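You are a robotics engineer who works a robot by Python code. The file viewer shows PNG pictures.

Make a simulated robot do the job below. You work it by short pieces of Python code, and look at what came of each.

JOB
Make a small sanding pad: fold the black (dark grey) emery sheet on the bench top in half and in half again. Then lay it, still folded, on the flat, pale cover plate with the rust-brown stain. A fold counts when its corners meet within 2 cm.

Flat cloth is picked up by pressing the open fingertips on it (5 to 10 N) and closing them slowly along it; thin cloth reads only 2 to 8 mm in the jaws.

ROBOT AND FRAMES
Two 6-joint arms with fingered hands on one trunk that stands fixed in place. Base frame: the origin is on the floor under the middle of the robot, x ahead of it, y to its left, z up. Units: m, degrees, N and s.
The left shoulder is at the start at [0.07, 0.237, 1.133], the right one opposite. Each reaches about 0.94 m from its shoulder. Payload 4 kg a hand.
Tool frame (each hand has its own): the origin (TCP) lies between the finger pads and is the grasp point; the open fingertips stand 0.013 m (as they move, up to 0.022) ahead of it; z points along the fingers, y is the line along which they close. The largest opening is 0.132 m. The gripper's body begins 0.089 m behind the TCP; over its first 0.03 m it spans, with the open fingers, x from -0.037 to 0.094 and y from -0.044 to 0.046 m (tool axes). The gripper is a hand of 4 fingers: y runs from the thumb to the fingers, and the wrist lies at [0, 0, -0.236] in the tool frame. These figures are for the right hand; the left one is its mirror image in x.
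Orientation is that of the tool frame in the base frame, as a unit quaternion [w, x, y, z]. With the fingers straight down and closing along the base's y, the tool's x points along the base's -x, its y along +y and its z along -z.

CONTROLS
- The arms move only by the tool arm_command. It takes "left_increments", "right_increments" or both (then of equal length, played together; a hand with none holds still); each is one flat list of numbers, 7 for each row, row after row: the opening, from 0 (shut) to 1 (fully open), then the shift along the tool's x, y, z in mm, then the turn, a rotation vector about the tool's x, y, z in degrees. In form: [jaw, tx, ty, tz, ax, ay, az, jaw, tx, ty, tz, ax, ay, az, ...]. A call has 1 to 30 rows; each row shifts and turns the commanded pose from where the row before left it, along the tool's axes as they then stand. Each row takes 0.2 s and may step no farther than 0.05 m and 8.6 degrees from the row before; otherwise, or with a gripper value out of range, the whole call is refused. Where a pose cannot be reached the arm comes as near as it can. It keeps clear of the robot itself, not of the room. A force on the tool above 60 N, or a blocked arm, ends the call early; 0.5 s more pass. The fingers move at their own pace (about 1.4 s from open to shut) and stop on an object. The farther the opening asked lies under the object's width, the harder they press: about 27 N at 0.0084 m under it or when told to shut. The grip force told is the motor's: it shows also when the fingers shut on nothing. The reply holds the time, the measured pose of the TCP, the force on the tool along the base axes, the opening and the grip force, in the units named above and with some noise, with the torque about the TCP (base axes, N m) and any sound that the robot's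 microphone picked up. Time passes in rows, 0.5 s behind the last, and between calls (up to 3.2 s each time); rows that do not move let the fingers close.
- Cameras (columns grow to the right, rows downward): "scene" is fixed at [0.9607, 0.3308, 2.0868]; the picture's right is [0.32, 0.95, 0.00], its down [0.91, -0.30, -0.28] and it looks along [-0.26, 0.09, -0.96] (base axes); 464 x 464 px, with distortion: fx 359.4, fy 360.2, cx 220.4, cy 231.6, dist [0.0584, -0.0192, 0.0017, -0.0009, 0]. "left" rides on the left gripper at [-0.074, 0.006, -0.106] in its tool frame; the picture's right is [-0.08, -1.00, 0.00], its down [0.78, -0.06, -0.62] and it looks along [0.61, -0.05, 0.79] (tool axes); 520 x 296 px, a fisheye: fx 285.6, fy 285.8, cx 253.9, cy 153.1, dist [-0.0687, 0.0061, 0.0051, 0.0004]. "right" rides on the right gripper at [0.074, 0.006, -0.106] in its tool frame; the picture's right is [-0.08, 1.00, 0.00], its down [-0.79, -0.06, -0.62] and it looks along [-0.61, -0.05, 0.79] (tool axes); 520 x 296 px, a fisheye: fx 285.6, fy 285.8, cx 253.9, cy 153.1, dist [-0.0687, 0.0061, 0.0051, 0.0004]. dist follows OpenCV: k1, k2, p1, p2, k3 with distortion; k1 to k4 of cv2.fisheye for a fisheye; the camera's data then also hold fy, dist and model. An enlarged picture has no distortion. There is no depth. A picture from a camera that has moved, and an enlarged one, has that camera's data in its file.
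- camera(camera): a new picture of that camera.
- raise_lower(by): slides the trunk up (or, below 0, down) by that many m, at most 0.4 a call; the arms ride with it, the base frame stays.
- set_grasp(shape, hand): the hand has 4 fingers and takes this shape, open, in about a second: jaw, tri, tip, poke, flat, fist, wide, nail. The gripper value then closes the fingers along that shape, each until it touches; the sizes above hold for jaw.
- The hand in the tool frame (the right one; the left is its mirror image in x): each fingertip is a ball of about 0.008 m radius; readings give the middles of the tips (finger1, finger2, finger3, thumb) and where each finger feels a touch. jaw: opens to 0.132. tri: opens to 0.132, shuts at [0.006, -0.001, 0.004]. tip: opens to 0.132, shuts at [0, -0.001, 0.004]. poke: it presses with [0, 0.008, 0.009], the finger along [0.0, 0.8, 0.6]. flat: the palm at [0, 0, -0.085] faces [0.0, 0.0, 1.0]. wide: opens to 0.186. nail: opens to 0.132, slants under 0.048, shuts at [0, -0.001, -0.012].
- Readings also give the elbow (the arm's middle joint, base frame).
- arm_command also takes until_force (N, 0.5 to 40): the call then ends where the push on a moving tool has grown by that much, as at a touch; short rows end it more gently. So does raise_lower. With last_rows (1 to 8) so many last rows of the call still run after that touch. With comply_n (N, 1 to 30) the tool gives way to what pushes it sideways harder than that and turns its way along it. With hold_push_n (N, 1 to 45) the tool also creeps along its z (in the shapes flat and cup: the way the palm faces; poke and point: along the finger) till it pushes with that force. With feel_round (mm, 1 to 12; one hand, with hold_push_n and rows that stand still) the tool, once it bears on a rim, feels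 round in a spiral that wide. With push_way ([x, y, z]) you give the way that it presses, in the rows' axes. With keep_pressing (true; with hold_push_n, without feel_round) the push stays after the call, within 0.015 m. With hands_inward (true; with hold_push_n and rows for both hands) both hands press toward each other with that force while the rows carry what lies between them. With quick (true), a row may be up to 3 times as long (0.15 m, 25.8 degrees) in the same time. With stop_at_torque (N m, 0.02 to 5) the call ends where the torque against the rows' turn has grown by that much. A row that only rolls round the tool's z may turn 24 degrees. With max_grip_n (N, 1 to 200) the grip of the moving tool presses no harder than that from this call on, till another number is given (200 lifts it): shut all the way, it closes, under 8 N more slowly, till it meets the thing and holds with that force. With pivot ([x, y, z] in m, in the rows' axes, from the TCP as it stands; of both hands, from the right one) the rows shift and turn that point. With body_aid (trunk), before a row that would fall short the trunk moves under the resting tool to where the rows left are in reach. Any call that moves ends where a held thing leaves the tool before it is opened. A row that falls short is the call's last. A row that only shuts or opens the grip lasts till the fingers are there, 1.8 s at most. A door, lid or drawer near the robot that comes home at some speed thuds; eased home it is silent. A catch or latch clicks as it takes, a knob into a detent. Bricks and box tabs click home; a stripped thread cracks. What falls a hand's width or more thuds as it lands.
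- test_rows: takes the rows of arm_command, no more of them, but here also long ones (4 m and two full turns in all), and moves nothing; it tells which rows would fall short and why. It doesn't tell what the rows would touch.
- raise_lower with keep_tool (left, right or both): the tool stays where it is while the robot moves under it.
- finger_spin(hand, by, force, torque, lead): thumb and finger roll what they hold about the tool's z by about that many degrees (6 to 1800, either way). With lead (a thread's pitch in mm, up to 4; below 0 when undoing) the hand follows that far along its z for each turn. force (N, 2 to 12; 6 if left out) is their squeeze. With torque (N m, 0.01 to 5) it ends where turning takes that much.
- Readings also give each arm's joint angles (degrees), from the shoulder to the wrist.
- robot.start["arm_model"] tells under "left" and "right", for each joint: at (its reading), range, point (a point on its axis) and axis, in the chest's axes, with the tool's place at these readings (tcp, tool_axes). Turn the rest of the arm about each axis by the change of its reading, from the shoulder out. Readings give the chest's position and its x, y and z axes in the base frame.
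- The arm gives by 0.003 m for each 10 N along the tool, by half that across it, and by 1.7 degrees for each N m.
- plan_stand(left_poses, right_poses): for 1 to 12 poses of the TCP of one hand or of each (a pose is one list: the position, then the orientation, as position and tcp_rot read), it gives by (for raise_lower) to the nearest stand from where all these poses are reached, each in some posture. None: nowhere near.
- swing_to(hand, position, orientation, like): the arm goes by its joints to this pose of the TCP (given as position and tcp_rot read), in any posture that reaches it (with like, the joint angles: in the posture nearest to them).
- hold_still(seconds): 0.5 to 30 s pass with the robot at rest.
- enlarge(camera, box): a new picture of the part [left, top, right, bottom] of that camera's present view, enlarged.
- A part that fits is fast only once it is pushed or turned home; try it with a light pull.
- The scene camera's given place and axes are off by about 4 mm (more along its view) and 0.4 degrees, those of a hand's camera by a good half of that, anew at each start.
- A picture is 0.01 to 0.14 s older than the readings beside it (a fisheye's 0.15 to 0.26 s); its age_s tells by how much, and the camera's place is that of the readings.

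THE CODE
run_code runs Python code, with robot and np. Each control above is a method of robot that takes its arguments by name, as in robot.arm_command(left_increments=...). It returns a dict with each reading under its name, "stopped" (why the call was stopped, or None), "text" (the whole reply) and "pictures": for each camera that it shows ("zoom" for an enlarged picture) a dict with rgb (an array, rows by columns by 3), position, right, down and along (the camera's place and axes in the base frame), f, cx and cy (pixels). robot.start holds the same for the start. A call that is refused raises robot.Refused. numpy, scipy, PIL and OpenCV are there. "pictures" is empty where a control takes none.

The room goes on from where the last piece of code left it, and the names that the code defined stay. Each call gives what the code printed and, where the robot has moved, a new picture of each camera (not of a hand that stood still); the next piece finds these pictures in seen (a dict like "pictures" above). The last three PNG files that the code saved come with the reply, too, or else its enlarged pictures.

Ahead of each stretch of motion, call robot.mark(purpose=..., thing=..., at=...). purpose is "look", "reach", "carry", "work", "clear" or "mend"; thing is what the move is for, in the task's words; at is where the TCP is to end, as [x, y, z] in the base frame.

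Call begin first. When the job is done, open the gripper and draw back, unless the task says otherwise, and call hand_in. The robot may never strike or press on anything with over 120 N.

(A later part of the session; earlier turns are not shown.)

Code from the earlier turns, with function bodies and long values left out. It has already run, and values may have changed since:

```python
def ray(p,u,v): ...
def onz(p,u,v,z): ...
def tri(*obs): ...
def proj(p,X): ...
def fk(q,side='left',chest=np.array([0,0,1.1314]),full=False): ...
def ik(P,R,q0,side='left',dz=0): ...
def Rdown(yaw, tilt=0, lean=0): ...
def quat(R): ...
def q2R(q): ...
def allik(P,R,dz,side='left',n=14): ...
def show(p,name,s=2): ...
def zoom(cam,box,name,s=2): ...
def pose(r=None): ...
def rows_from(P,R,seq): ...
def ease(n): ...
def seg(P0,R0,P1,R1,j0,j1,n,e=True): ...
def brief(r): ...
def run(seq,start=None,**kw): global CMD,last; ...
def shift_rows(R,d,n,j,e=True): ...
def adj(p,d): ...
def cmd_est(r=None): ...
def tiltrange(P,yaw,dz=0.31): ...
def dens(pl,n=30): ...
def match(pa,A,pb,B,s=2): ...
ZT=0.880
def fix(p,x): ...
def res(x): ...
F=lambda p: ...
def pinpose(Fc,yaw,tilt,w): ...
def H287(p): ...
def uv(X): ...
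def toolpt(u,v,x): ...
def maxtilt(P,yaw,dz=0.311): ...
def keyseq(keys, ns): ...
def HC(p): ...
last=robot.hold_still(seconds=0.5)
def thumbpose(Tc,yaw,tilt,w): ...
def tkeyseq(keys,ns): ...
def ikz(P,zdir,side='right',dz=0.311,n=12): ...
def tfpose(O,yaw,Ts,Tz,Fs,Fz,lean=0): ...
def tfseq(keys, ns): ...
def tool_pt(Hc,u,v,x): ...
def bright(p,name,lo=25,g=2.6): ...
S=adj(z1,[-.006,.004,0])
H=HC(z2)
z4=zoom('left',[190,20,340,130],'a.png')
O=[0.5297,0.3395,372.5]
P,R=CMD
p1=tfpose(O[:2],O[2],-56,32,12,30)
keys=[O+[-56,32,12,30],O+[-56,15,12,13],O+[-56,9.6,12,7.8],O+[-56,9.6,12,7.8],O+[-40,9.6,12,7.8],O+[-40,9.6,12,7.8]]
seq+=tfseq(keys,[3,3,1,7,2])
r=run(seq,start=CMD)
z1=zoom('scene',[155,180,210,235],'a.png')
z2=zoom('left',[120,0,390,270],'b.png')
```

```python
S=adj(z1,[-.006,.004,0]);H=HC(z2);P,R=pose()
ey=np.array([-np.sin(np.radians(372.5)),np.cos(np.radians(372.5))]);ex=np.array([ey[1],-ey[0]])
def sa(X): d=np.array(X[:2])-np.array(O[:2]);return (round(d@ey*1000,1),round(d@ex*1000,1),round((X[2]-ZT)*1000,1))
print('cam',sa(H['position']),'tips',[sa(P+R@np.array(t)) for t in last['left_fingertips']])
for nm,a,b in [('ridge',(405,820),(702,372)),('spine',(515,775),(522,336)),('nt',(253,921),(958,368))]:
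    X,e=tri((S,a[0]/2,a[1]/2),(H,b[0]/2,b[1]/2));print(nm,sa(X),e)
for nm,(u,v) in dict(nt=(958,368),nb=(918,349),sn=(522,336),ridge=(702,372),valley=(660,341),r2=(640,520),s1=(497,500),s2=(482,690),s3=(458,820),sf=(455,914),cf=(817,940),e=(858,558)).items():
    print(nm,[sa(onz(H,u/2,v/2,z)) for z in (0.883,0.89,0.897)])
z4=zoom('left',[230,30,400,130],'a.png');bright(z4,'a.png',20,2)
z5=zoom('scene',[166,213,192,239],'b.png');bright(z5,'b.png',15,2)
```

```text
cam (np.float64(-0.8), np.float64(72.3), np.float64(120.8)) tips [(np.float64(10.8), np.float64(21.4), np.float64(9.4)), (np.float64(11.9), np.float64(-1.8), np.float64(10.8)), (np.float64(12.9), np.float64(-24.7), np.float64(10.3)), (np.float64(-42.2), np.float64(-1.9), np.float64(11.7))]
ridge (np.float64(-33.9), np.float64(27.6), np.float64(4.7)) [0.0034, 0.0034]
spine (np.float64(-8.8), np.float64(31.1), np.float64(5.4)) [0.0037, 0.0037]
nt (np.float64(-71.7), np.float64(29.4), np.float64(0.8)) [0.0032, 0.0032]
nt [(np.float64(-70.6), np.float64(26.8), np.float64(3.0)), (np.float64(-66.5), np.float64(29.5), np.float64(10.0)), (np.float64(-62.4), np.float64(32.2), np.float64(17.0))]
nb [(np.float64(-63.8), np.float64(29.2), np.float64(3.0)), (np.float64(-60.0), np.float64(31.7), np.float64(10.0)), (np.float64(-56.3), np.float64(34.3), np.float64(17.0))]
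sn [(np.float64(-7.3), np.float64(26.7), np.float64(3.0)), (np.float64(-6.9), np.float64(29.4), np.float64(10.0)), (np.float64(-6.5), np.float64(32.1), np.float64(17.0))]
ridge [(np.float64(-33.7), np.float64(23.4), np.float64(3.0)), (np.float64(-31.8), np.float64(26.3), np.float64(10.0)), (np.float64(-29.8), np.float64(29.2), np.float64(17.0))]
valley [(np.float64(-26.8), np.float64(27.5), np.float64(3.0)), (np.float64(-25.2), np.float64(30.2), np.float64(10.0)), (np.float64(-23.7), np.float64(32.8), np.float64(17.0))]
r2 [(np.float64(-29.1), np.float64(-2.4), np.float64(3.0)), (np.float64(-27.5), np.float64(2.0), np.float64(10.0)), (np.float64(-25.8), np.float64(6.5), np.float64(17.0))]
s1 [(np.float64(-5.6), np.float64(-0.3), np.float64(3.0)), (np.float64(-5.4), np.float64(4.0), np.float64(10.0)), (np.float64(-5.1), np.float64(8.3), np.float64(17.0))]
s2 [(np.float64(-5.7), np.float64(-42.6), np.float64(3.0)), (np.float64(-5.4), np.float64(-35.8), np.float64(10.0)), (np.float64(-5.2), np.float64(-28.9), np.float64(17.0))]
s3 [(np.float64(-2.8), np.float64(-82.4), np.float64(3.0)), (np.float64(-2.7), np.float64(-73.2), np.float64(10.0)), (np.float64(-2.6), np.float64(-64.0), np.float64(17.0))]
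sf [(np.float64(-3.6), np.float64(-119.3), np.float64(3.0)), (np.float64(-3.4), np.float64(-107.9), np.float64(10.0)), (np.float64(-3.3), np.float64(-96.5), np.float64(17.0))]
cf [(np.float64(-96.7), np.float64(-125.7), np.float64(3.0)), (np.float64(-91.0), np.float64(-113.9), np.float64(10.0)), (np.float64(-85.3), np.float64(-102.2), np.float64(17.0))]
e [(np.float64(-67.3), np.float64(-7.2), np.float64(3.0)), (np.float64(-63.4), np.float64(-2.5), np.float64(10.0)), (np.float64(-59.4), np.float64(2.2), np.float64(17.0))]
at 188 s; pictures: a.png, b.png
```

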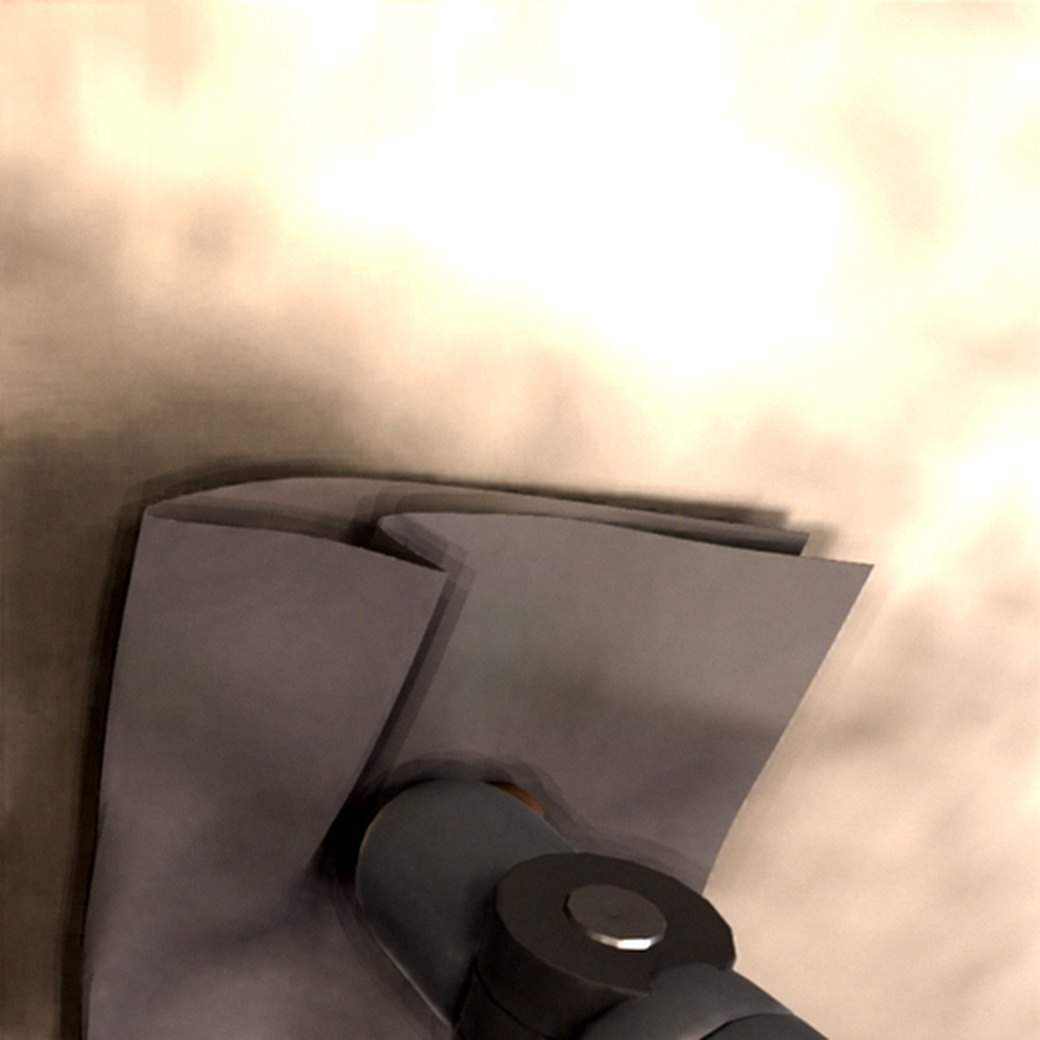

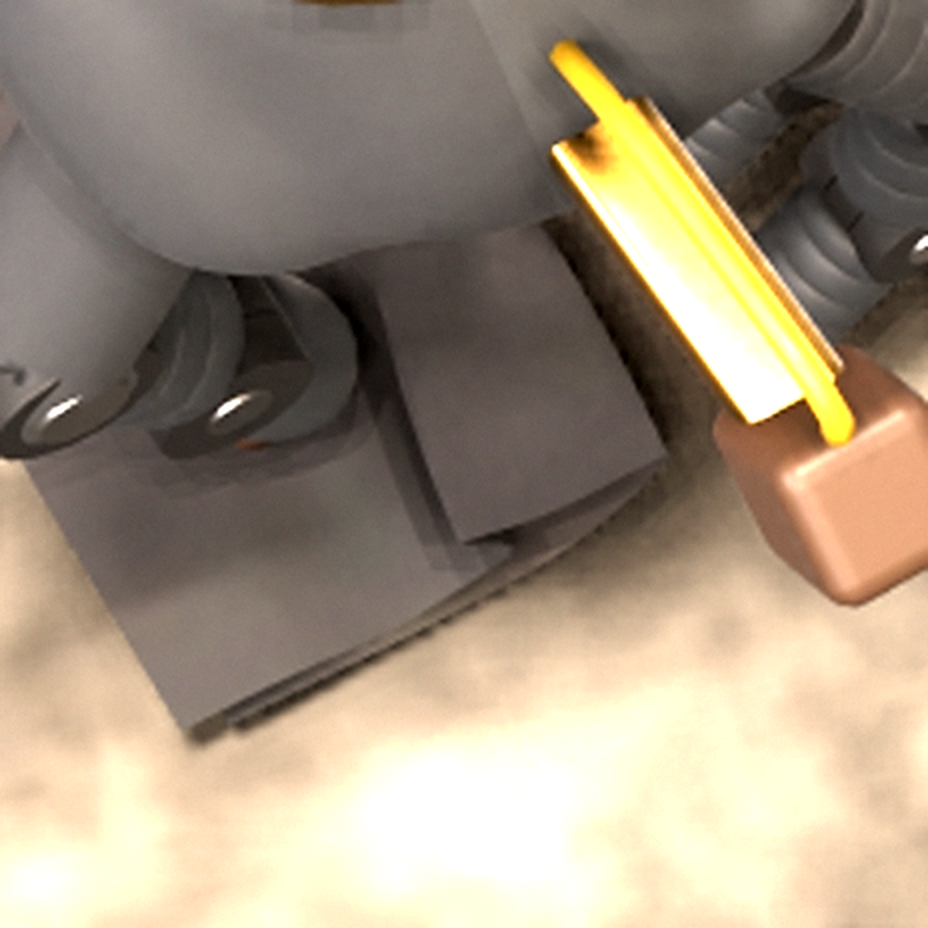

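```python
keys=[O+[-40,9.6,12,7.8],O+[-40,22,12,21],O+[-45,40,0,40],O+[-60,42,-37,44]]
seq=tfseq(keys,[3,3,5])
robot.mark(purpose='mend',thing='emery sheet',at=[float(x) for x in seq[-1][0]])
r=run(seq,start=CMD)
z1=zoom('scene',[155,190,205,240],'a.png');bright(z1,'a.png',15,1.6)
z2=zoom('left',[120,0,360,240],'b.png');bright(z2,'b.png',20,2)
```

```text
t 190.9 stop None P [0.5352, 0.2912, 0.9253] q [-0.012, -0.107, 0.992, 0.059] F [1.0, -0.5, -0.1] open 0.0064 grip 0.0
  tips [[-0.0231, 0.0077, 0.0039], [0.0004, 0.0083, 0.0044], [0.0234, 0.0072, 0.0042], [-0.0001, -0.0065, 0.0007]] joints [17.2, 3.9, 0.0, 86.0, -3.2, -105.2, 100.4]
  | left joints allow a turn about the tool's z of: [270.0, -70.0]
at 191 s; pictures: scene, left, a.png, b.png
```

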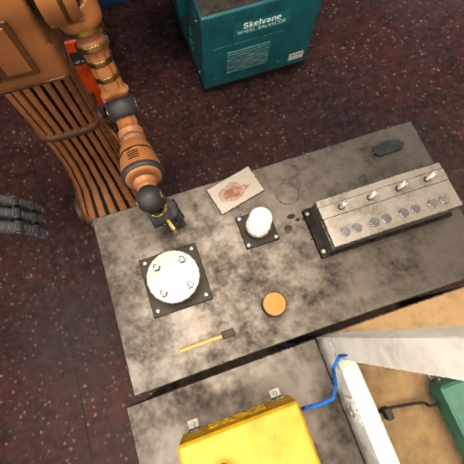

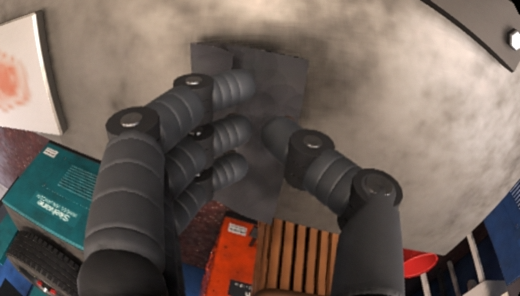

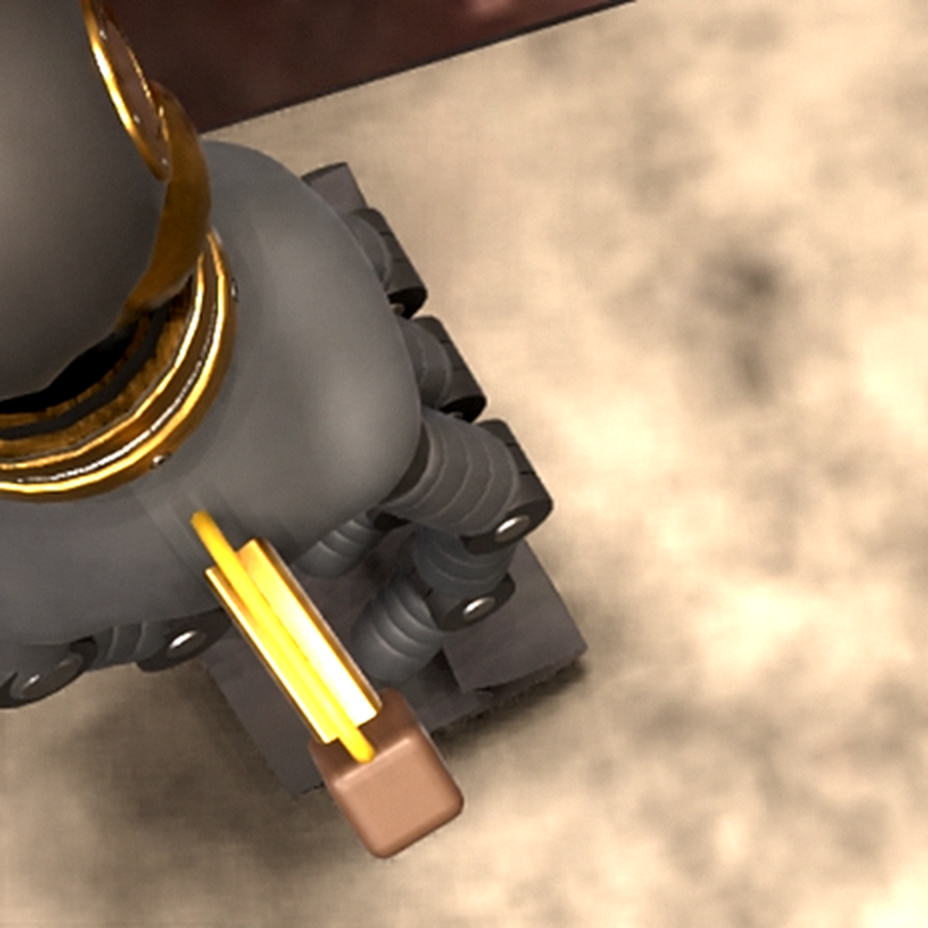

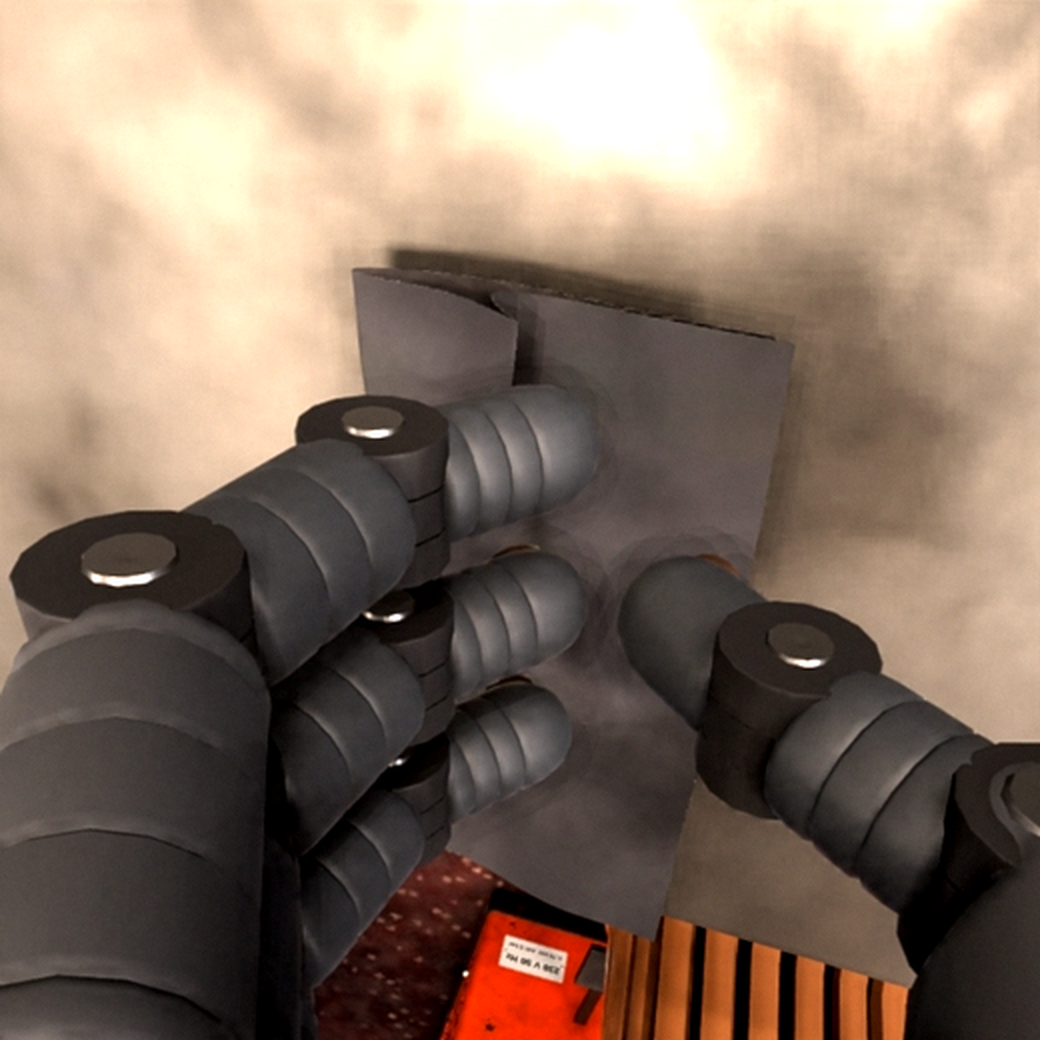

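```python
S=adj(z1,[-.006,.004,0]);H=HC(z2);P,R=pose()
def sa(X): d=np.array(X[:2])-np.array(O[:2]);return tuple(float(round(v,1)) for v in (d@ey*1000,d@ex*1000,(X[2]-ZT)*1000))
print('cam',sa(H['position']),'tips',[sa(P+R@np.array(t)) for t in last['left_fingertips']])
for nm,a,b in [('ridge',(463,692),(518,320)),('spine',(588,648),(353,269)),('nt',(291,795),(794,346))]:
    X,e=tri((S,a[0]/2,a[1]/2),(H,b[0]/2,b[1]/2));print(nm,sa(X),e)
for nm,(u,v) in dict(nt=(794,346),nb=(774,337),sn=(353,269),s1=(366,392),ridge=(518,320),valley=(491,297),r2=(512,385),e=(755,570),e2=(695,780),cf=(655,940)).items():
    print(nm,[sa(onz(H,u/2,v/2,z)) for z in (0.883,0.89,0.897)])
print('balls',[sa(onz(H,u/2,v/2,0.9245)) for u,v in [(597,430),(585,605),(570,735),(620,620)]])
print('S far spine',sa(onz(S,345/2,163/2,0.895)))
```

```text
cam (-51.6, 71.6, 151.4) tips [(-40.3, 18.0, 42.1), (-39.6, -5.5, 41.9), (-40.6, -28.5, 42.3), (-54.7, -5.0, 43.8)]
ridge (-32.3, 37.4, 41.8) [0.0031, 0.0031]
spine (-6.1, 33.6, 17.1) [0.0034, 0.0034]
nt (-66.7, 27.5, 9.2) [0.0035, 0.0035]
nt [(-67.1, 21.8, 3.0), (-66.4, 24.1, 10.0), (-65.7, 26.5, 17.0)]
nb [(-64.0, 22.8, 3.0), (-63.4, 25.1, 10.0), (-62.8, 27.4, 17.0)]
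sn [(-0.8, 25.6, 3.0), (-3.2, 27.8, 10.0), (-5.6, 29.9, 17.0)]
s1 [(-1.4, 6.7, 3.0), (-3.8, 9.7, 10.0), (-6.2, 12.8, 17.0)]
ridge [(-25.8, 20.9, 3.0), (-27.0, 23.3, 10.0), (-28.2, 25.7, 17.0)]
valley [(-21.7, 23.8, 3.0), (-23.1, 26.1, 10.0), (-24.5, 28.3, 17.0)]
r2 [(-25.1, 10.7, 3.0), (-26.4, 13.6, 10.0), (-27.6, 16.5, 17.0)]
e [(-68.2, -16.9, 3.0), (-67.4, -12.7, 10.0), (-66.6, -8.5, 17.0)]
e2 [(-64.9, -67.7, 3.0), (-64.2, -61.1, 10.0), (-63.6, -54.6, 17.0)]
cf [(-62.7, -121.0, 3.0), (-62.2, -111.9, 10.0), (-61.6, -102.8, 17.0)]
balls [(-42.6, 23.6, 44.5), (-42.8, -0.6, 44.5), (-42.2, -23.4, 44.5), (-47.6, -2.2, 44.5)]
S far spine (1.9, -71.7, 15.0)
at 191 s; pictures: none, as the robot has not moved
```

```python
O2=[O[0]-0.005*ex[0],O[1]-0.005*ex[1],372.5]
keys=[O+[-60,42,-37,44],O2+[-62.5,25,-41.5,29],O2+[-62.5,9.2,-41.8,14.0],O2+[-62.5,9.2,-40.5,11.5],O2+[-62.5,9.2,-30,11.0],O2+[-62.5,9.2,-20,11.0]]
seq=tfseq(keys,[3,4,2,5,5])
print([round(s[2]*132,1) for s in seq])
robot.mark(purpose='mend',thing='emery sheet',at=[float(x) for x in seq[-1][0]])
r=run(seq,start=CMD);print(r['left_ft_torque'])
z1=zoom('scene',[155,190,205,240],'a.png');bright(z1,'a.png',15,1.6)
z2=zoom('left',[120,0,360,240],'b.png');bright(z2,'b.png',20,2)
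```

```text
[np.float64(4.6), np.float64(3.8), np.float64(3.4), np.float64(3.4), np.float64(3.5), np.float64(3.5), np.float64(3.2), np.float64(3.4), np.float64(4.1), np.float64(5.5), np.float64(7.5), np.float64(9.8), np.float64(12.3), np.float64(14.5), np.float64(16.9), np.float64(19.5), np.float64(22.0), np.float64(23.8), np.float64(24.5)]
t 195.4 stop None P [0.5329, 0.2979, 0.894] q [-0.008, -0.109, 0.994, 0.028] F [0.3, -0.2, 1.8] open 0.0242 grip 10.6
  tips [[-0.0231, 0.0192, 0.0036], [0.0001, 0.0168, 0.0041], [0.0228, 0.0163, 0.0038], [-0.0006, -0.0159, 0.001]] joints [15.3, 6.6, 0.0, 83.4, 3.3, -99.8, 101.3]
  | left joints allow a turn about the tool's z of: [270.0, -70.0]
[0.0, -0.01, 0.02]
at 196 s; pictures: scene, left, a.png, b.png
```

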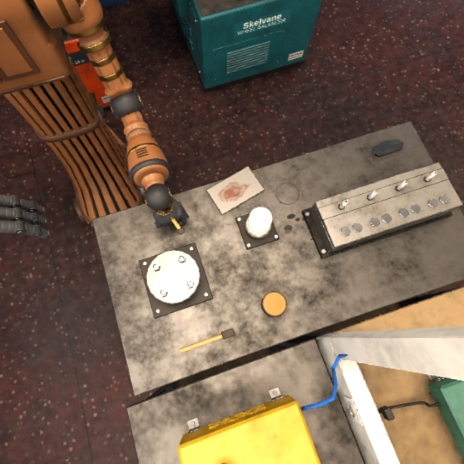

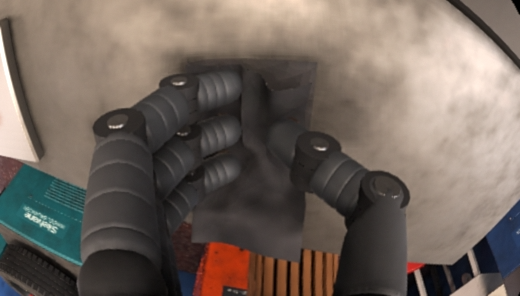

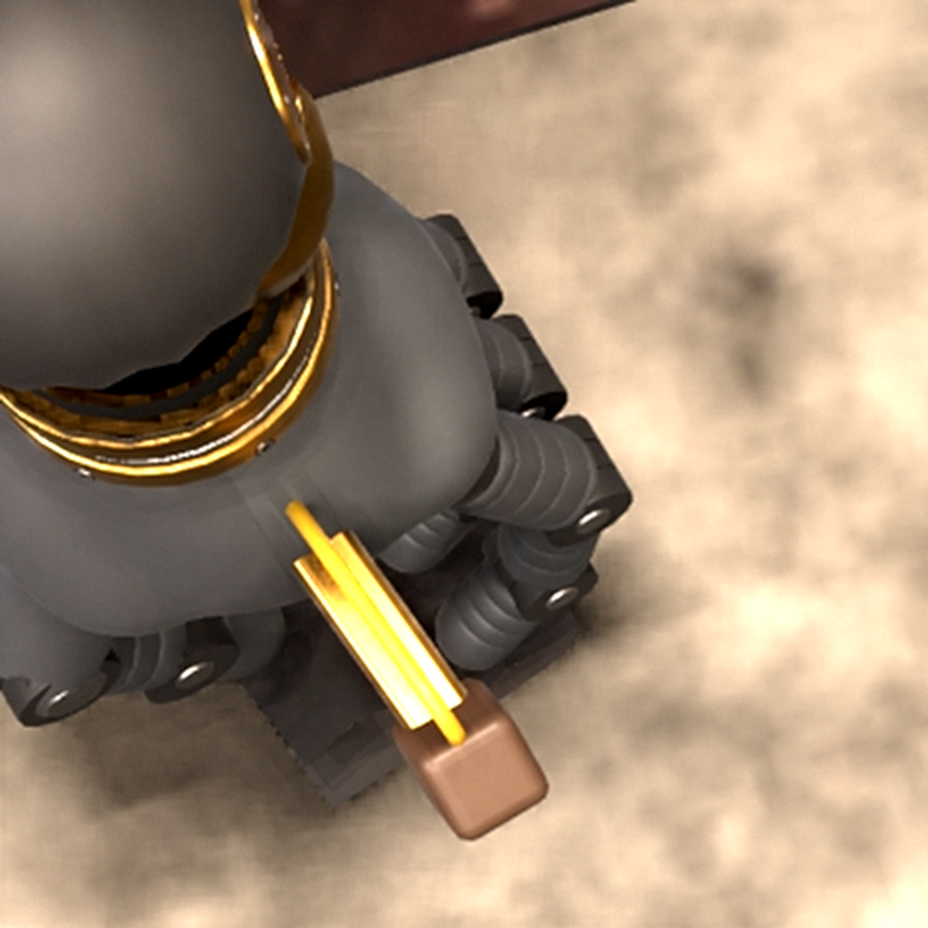

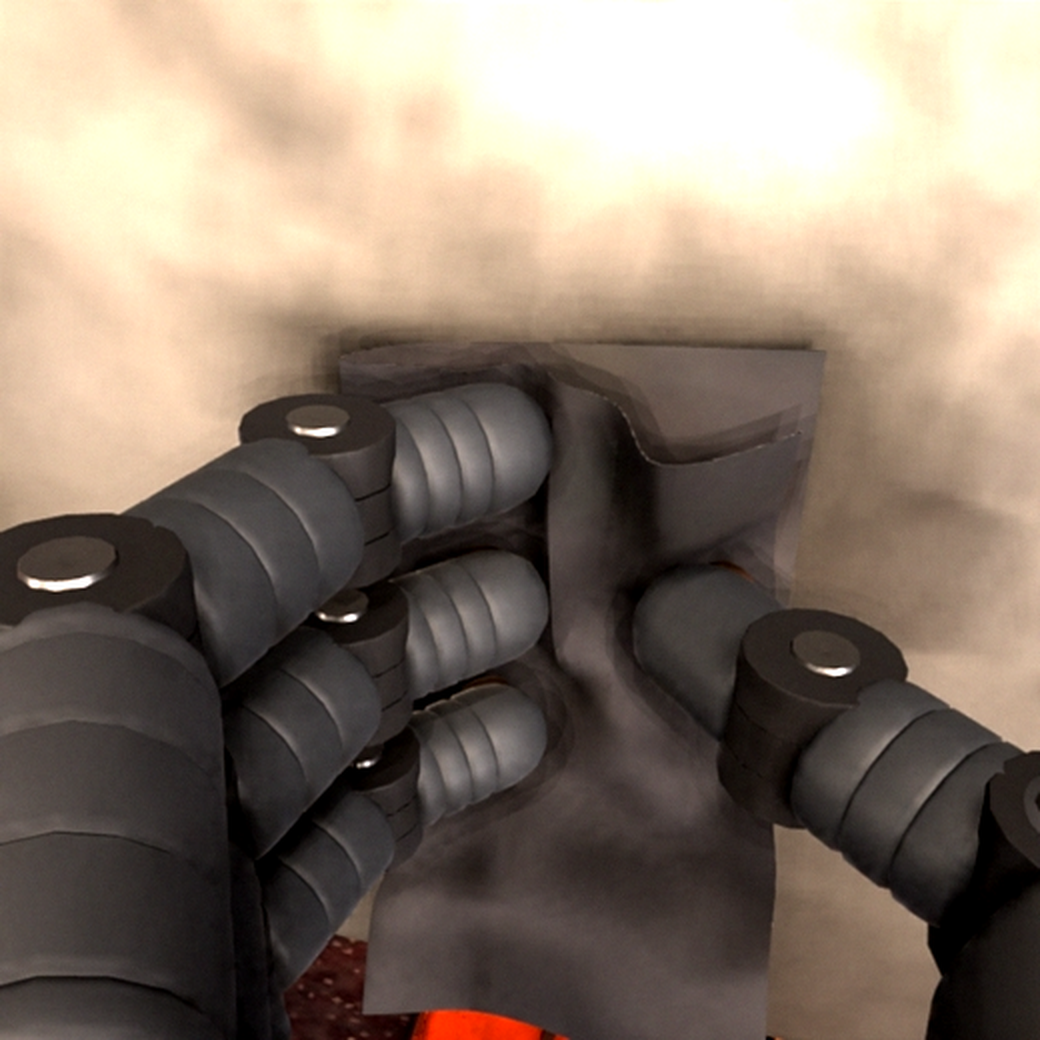

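```python
print(last['text'])
r=robot.camera(camera='left');print(r['text']);print(r['pictures']['left'].get('age_s'))
z4=zoom('left',[170,30,340,200],'a.png');bright(z4,'a.png',15,2.4)
H=HC(z2);print('balls',[sa(onz(H,u/2,v/2,0.891)) for u,v in [(550,430),(550,605),(546,735),(635,625)]])
for nm,(u,v) in dict(nt=(800,433),nb=(826,351),sn=(341,355),a=(550,380),b=(615,402),c=(655,463)).items():
    print(nm,[sa(onz(H,u/2,v/2,z)) for z in (0.883,0.89,0.897,0.904)])
```

```text
time_s: 195.4
left_position: [0.5329, 0.2979, 0.894]
left_tcp_rot: [-0.008, -0.109, 0.994, 0.028]
left_contact_force: [0.3, -0.2, 1.8]
left_ft_torque: [0.0, -0.01, 0.02]
left_opening: 0.0242
left_gripper_force: 10.6
left_shape: jaw
left_fingertips: [[-0.0231, 0.0192, 0.0036], [0.0001, 0.0168, 0.0041], [0.0228, 0.0163, 0.0038], [-0.0006, -0.0159, 0.001]]
left_joint angles: [15.3, 6.6, 0.0, 83.4, 3.3, -99.8, 101.3]
left_elbow: [0.1945, 0.2765, 1.108]
right_position: [0.6657, 0.0188, 1.4748]
right_tcp_rot: [-0.001, 0.001, 1.0, 0.0]
right_contact_force: [0.3, 0.9, -0.7]
right_ft_torque: [0.0, 0.02, -0.01]
right_opening: 0.1317
right_gripper_force: 0.1
right_shape: jaw
right_fingertips: [[0.0232, 0.0738, 0.0055], [0.0001, 0.0745, 0.0057], [-0.0231, 0.0732, 0.0052], [-0.0001, -0.0749, 0.0037]]
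right_joint angles: [112.9, -21.5, 0.0, 2.4, 8.9, -113.7, -66.4]
right_elbow: [0.366, -0.1062, 1.6039]
left joints allow a turn about the tool's z of: [270.0, -70.0]
trunk travel left (down, up): [-0.926, 0.014]
chest position: [0.0001, -0.0002, 1.4437]
chest axes: [[1.0, -0.0003, -0.0001], [0.0003, 1.0, 0.0003], [0.0001, -0.0003, 1.0]]
taken
0.189
balls [(-27.9, 16.6, 11.0), (-29.2, -7.9, 11.0), (-29.9, -30.9, 11.0), (-40.7, -9.8, 11.0)]
nt [(-58.3, 15.9, 3.0), (-57.0, 18.9, 10.0), (-55.6, 21.9, 17.0), (-54.2, 24.8, 24.0)]
nb [(-59.2, 26.3, 3.0), (-57.8, 28.6, 10.0), (-56.3, 31.0, 17.0), (-54.9, 33.3, 24.0)]
sn [(-1.4, 19.9, 3.0), (-3.5, 22.7, 10.0), (-5.5, 25.4, 17.0), (-7.5, 28.1, 24.0)]
a [(-27.0, 19.5, 3.0), (-27.5, 22.2, 10.0), (-28.0, 25.0, 17.0), (-28.4, 27.7, 24.0)]
b [(-35.1, 17.5, 3.0), (-35.1, 20.4, 10.0), (-35.1, 23.3, 17.0), (-35.1, 26.1, 24.0)]
c [(-41.0, 10.0, 3.0), (-40.6, 13.3, 10.0), (-40.3, 16.6, 17.0), (-39.9, 19.9, 24.0)]
at 196 s; pictures: a.png
```

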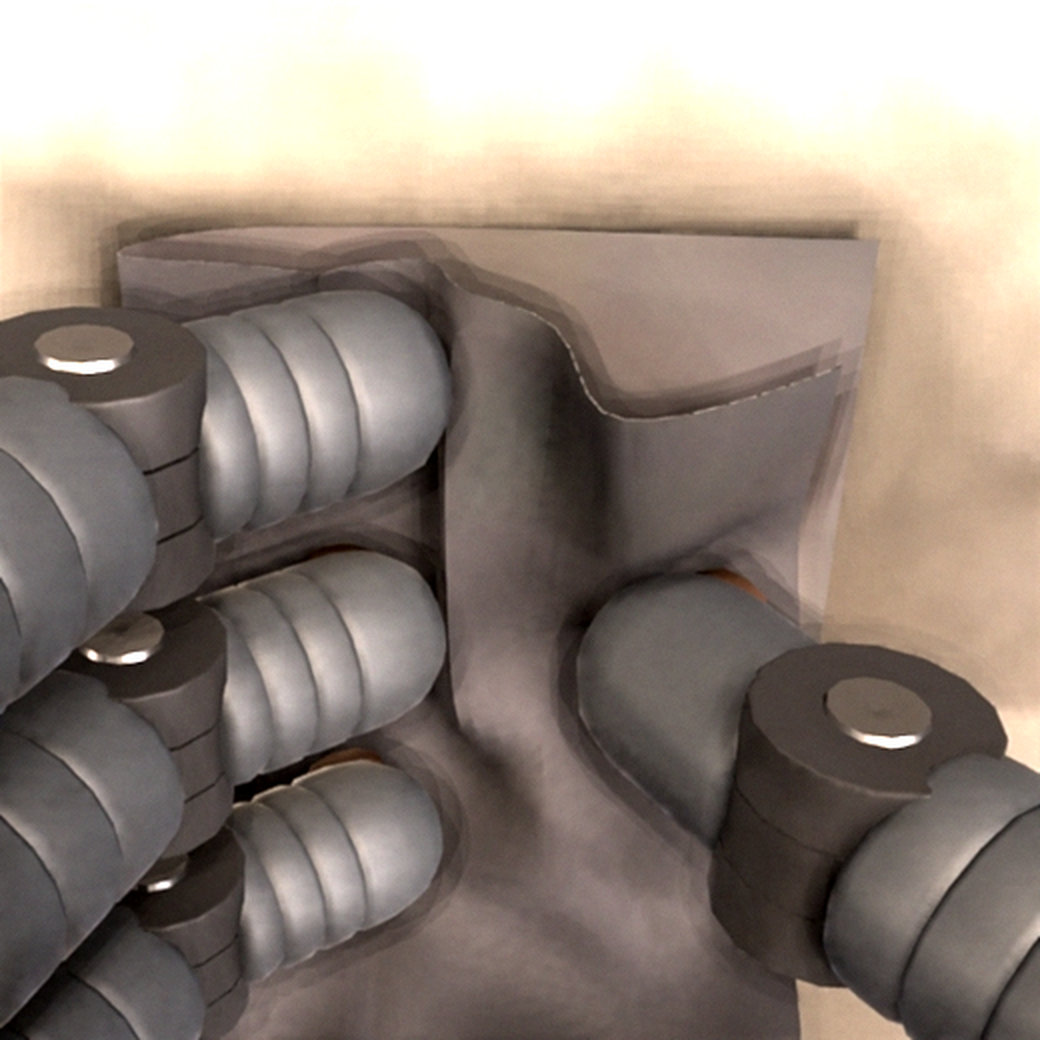

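```python
r=robot.hold_still(seconds=0.5);last=r;brief(r);print(r['left_ft_torque'])
z2=zoom('left',[120,0,360,240],'b.png');bright(z2,'b.png',20,2)
H=HC(z2);P,R=pose()
print('DIP',tool_pt(z2,317/2,420/2,-0.033),'thumb DIP',tool_pt(z2,825/2,655/2,-0.011))
```

```text
t 196.5 stop None P [0.5331, 0.298, 0.8945] q [-0.008, -0.108, 0.994, 0.028] F [-0.1, 1.3, 4.2] open 0.0178 grip 0.9
  tips [[-0.0227, 0.0169, 0.0056], [-0.0001, 0.0173, 0.0045], [0.0237, 0.0155, 0.0048], [-0.0002, -0.0143, 0.0017]] joints [15.4, 6.4, 0.0, 83.2, 3.1, -99.8, 101.1]
  | left_mean force: [-0.23, 0.89, 4.96]
[0.02, -0.05, 0.0]
DIP [-0.033   0.0295 -0.0189] thumb DIP [-0.011  -0.023  -0.0203]
at 196 s; pictures: scene, b.png
```

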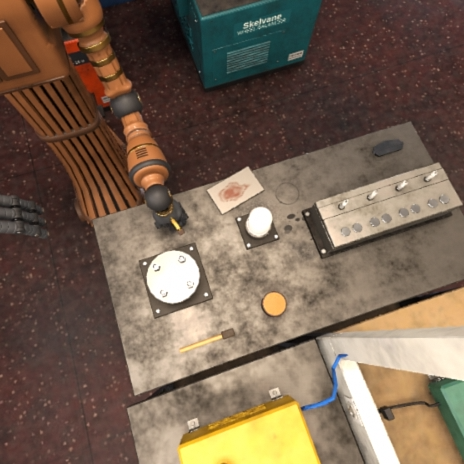

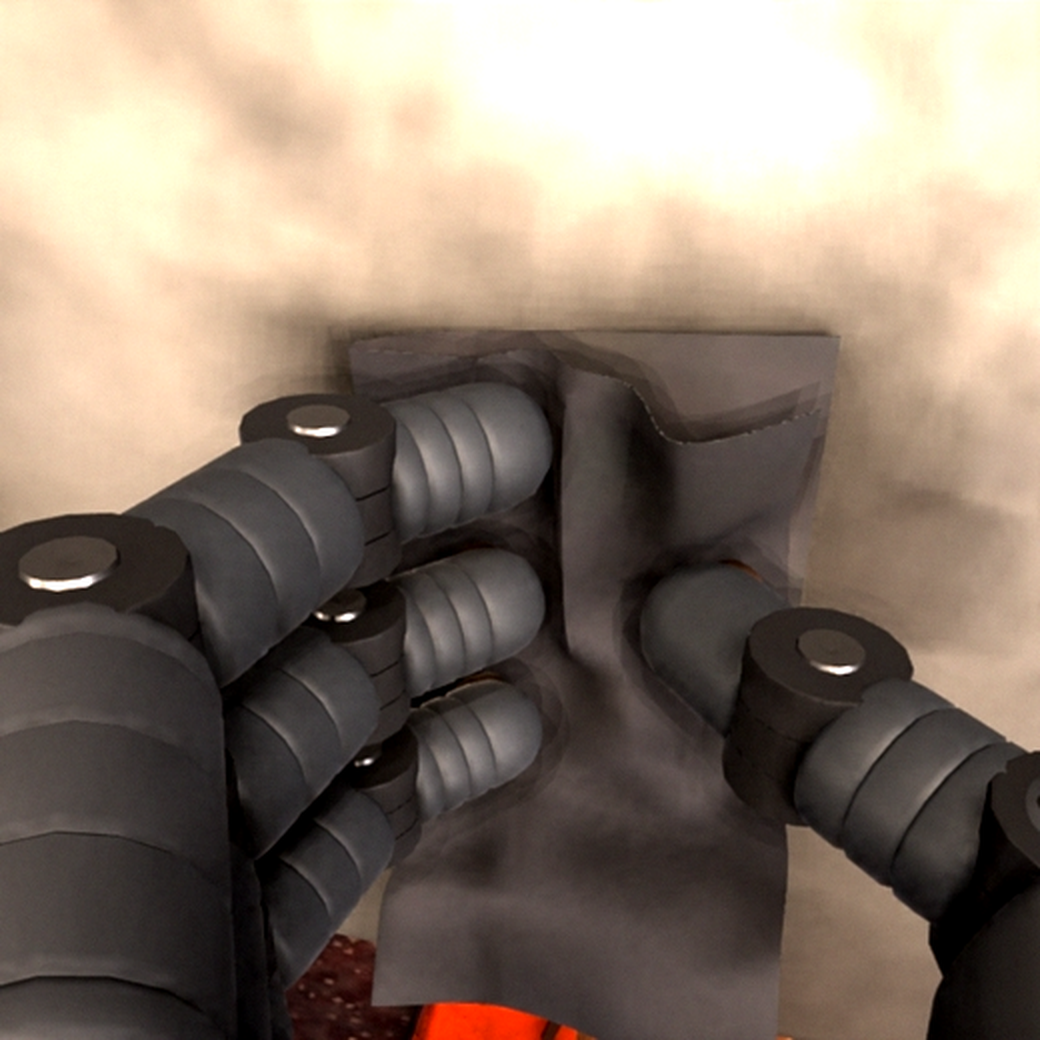

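```python
P,R=CMD
seq=seg(P,R,P+[0,0,0.03],R,0.0245/.132,0.0245/.132,5)
seq=[(p,Rr,0.034/.132) for p,Rr,j in seq]
robot.mark(purpose='mend',thing='emery sheet',at=[float(x) for x in seq[-1][0]])
r=run(seq,start=CMD)
z1=zoom('scene',[155,190,205,240],'a.png');bright(z1,'a.png',15,1.6)
z2=zoom('left',[140,0,360,220],'b.png');bright(z2,'b.png',20,2)
```

```text
t 198.1 stop None P [0.5306, 0.298, 0.9227] q [-0.009, -0.108, 0.994, 0.028] F [-0.9, 0.3, 0.5] open 0.0348 grip 0.0
  tips [[-0.0225, 0.0252, 0.0054], [0.0001, 0.0254, 0.0047], [0.023, 0.025, 0.0046], [-0.0003, -0.0265, 0.0032]] joints [15.7, 7.0, 0.0, 87.6, 3.7, -104.6, 101.4]
  | left joints allow a turn about the tool's z of: [270.0, -70.0]
at 198 s; pictures: scene, left, a.png, b.png
```

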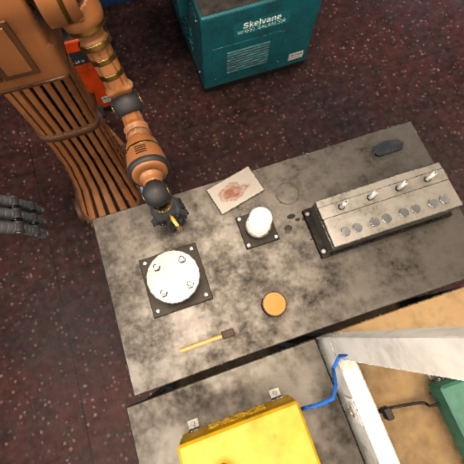

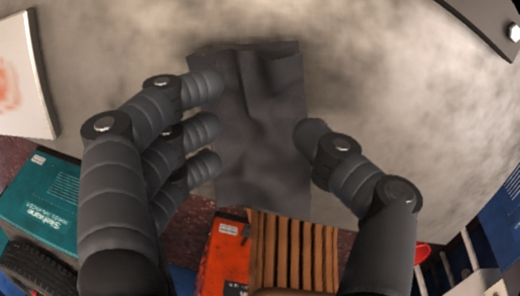

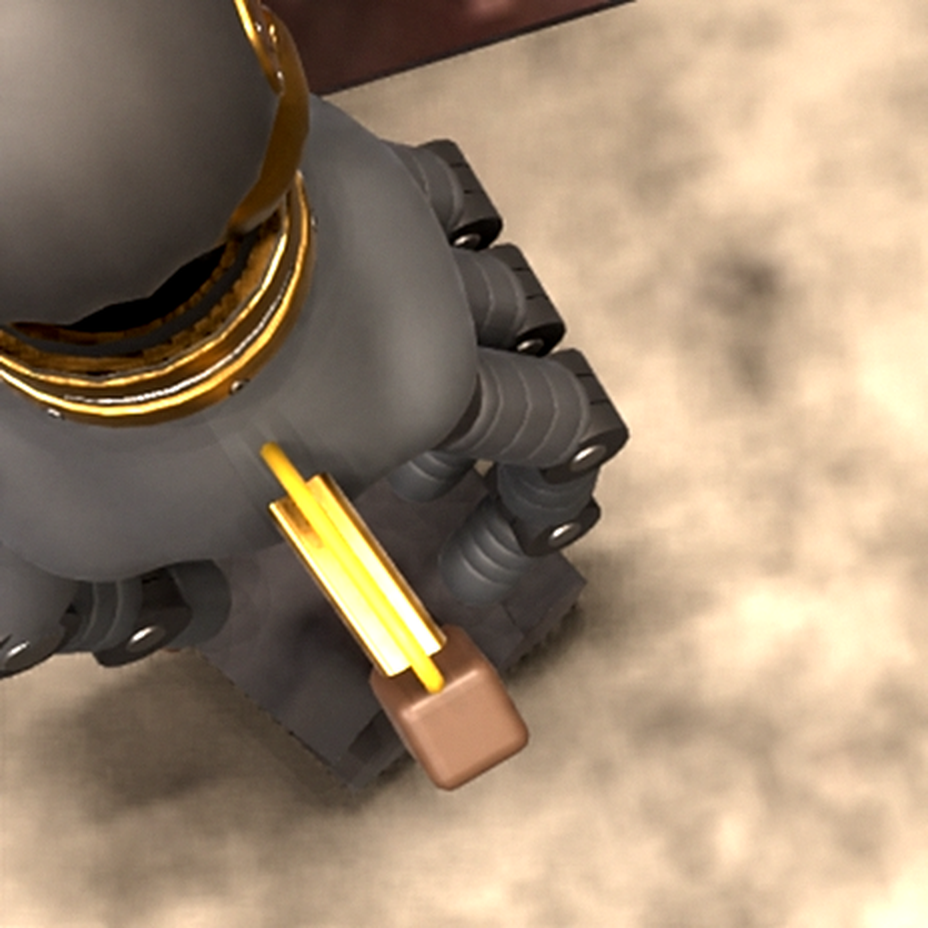

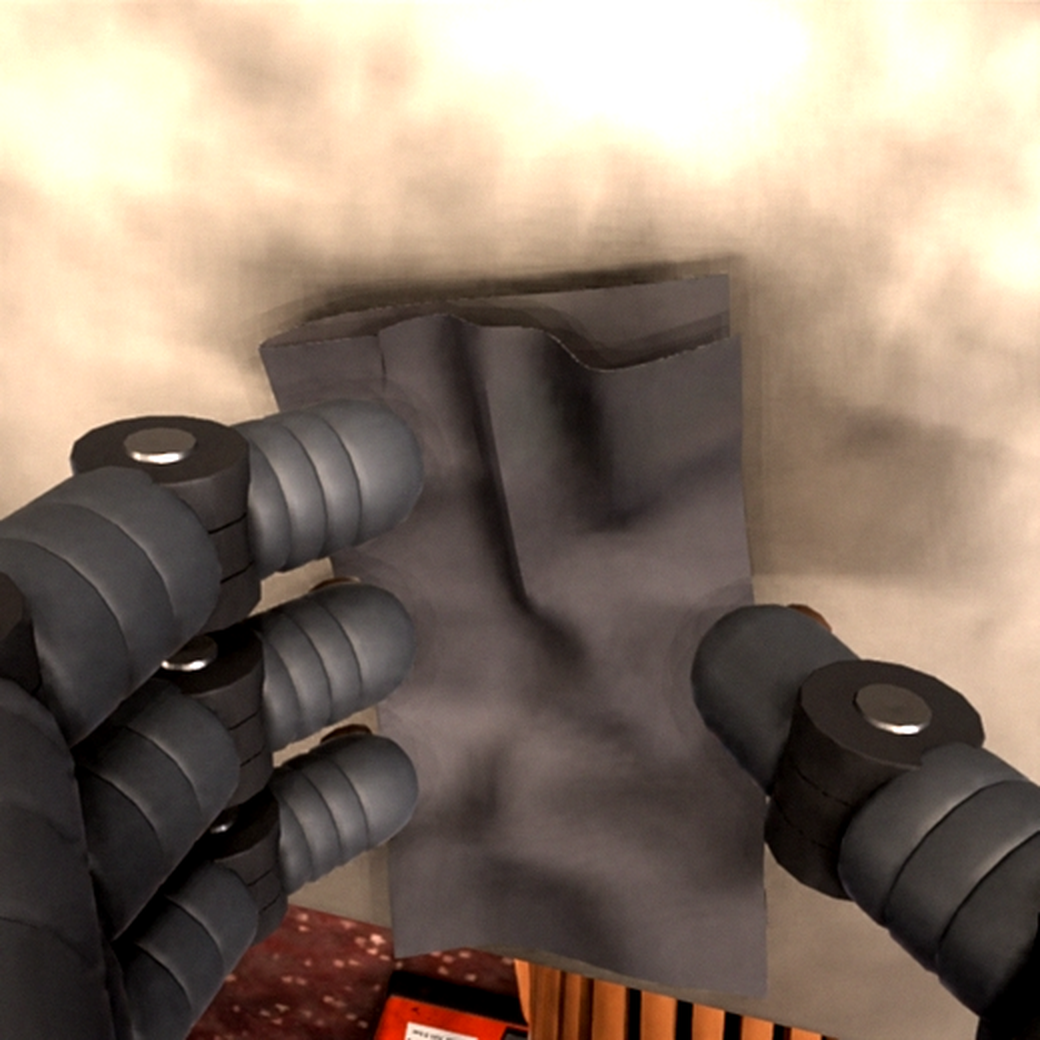

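```python
S=adj(z1,[-.006,.004,0]);H=HC(z2);P,R=pose()
print('cam',sa(H['position']),'tips',[sa(P+R@np.array(t)) for t in last['left_fingertips']])
for nm,a,b in [('spine',(586,583),(260,347)),('nt',(333,768),(738,335)),('nb',(350,790),(728,274))]:
    X,e=tri((S,a[0]/2,a[1]/2),(H,b[0]/2,b[1]/2));print(nm,sa(X),e)
for nm,(u,v) in dict(nt=(738,335),nb=(728,274),sn=(260,347),s1=(332,560),s2=(380,720),sf=(395,957),step=(379,335),valley=(447,313),ridge=(470,323),r2=(522,595),w=(600,370),e=(750,590),cf=(767,997)).items():
    print(nm,[sa(onz(H,u/2,v/2,z)) for z in (0.883,0.89,0.897,0.904)])
z4=zoom('left',[180,15,310,105],'a.png');bright(z4,'a.png',20,2.6)
z5=zoom('scene',[166,212,190,236],'b.png');bright(z5,'b.png',15,2.4)
```

```text
cam (-37.7, 66.2, 148.7) tips [(-15.3, 14.4, 38.5), (-15.1, -8.2, 39.5), (-15.5, -31.1, 39.8), (-67.0, -7.9, 38.0)]
spine (-1.6, 25.1, 25.9) [0.0036, 0.0036]
nt (-57.8, 24.3, 2.2) [0.0039, 0.0039]
nb (-57.2, 24.5, -18.9) [0.0026, 0.0026]
nt [(-58.0, 20.4, 3.0), (-57.0, 22.6, 10.0), (-56.0, 24.8, 17.0), (-55.1, 27.0, 24.0)]
nb [(-55.4, 27.7, 3.0), (-54.5, 29.6, 10.0), (-53.7, 31.4, 17.0), (-52.8, 33.3, 24.0)]
sn [(4.8, 12.9, 3.0), (2.8, 15.5, 10.0), (0.7, 18.0, 17.0), (-1.3, 20.6, 24.0)]
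s1 [(-3.5, -18.5, 3.0), (-5.1, -14.4, 10.0), (-6.8, -10.4, 17.0), (-8.4, -6.3, 24.0)]
s2 [(-10.3, -48.3, 3.0), (-11.6, -42.8, 10.0), (-12.9, -37.3, 17.0), (-14.2, -31.8, 24.0)]
sf [(-12.3, -108.7, 3.0), (-13.5, -100.3, 10.0), (-14.7, -91.9, 17.0), (-15.9, -83.5, 24.0)]
step [(-11.2, 16.0, 3.0), (-12.5, 18.4, 10.0), (-13.8, 20.8, 17.0), (-15.0, 23.2, 24.0)]
valley [(-20.2, 19.7, 3.0), (-21.0, 21.9, 10.0), (-21.8, 24.1, 17.0), (-22.7, 26.4, 24.0)]
ridge [(-23.2, 18.7, 3.0), (-23.9, 20.9, 10.0), (-24.6, 23.2, 17.0), (-25.3, 25.5, 24.0)]
r2 [(-32.6, -21.5, 3.0), (-32.8, -17.2, 10.0), (-33.1, -13.0, 17.0), (-33.3, -8.8, 24.0)]
w [(-40.7, 14.2, 3.0), (-40.6, 16.7, 10.0), (-40.4, 19.1, 17.0), (-40.3, 21.6, 24.0)]
e [(-66.7, -16.8, 3.0), (-65.3, -12.8, 10.0), (-63.9, -8.8, 17.0), (-62.5, -4.9, 24.0)]
cf [(-88.2, -110.1, 3.0), (-85.8, -101.6, 10.0), (-83.4, -93.1, 17.0), (-80.9, -84.7, 24.0)]
at 198 s; pictures: a.png, b.png
```

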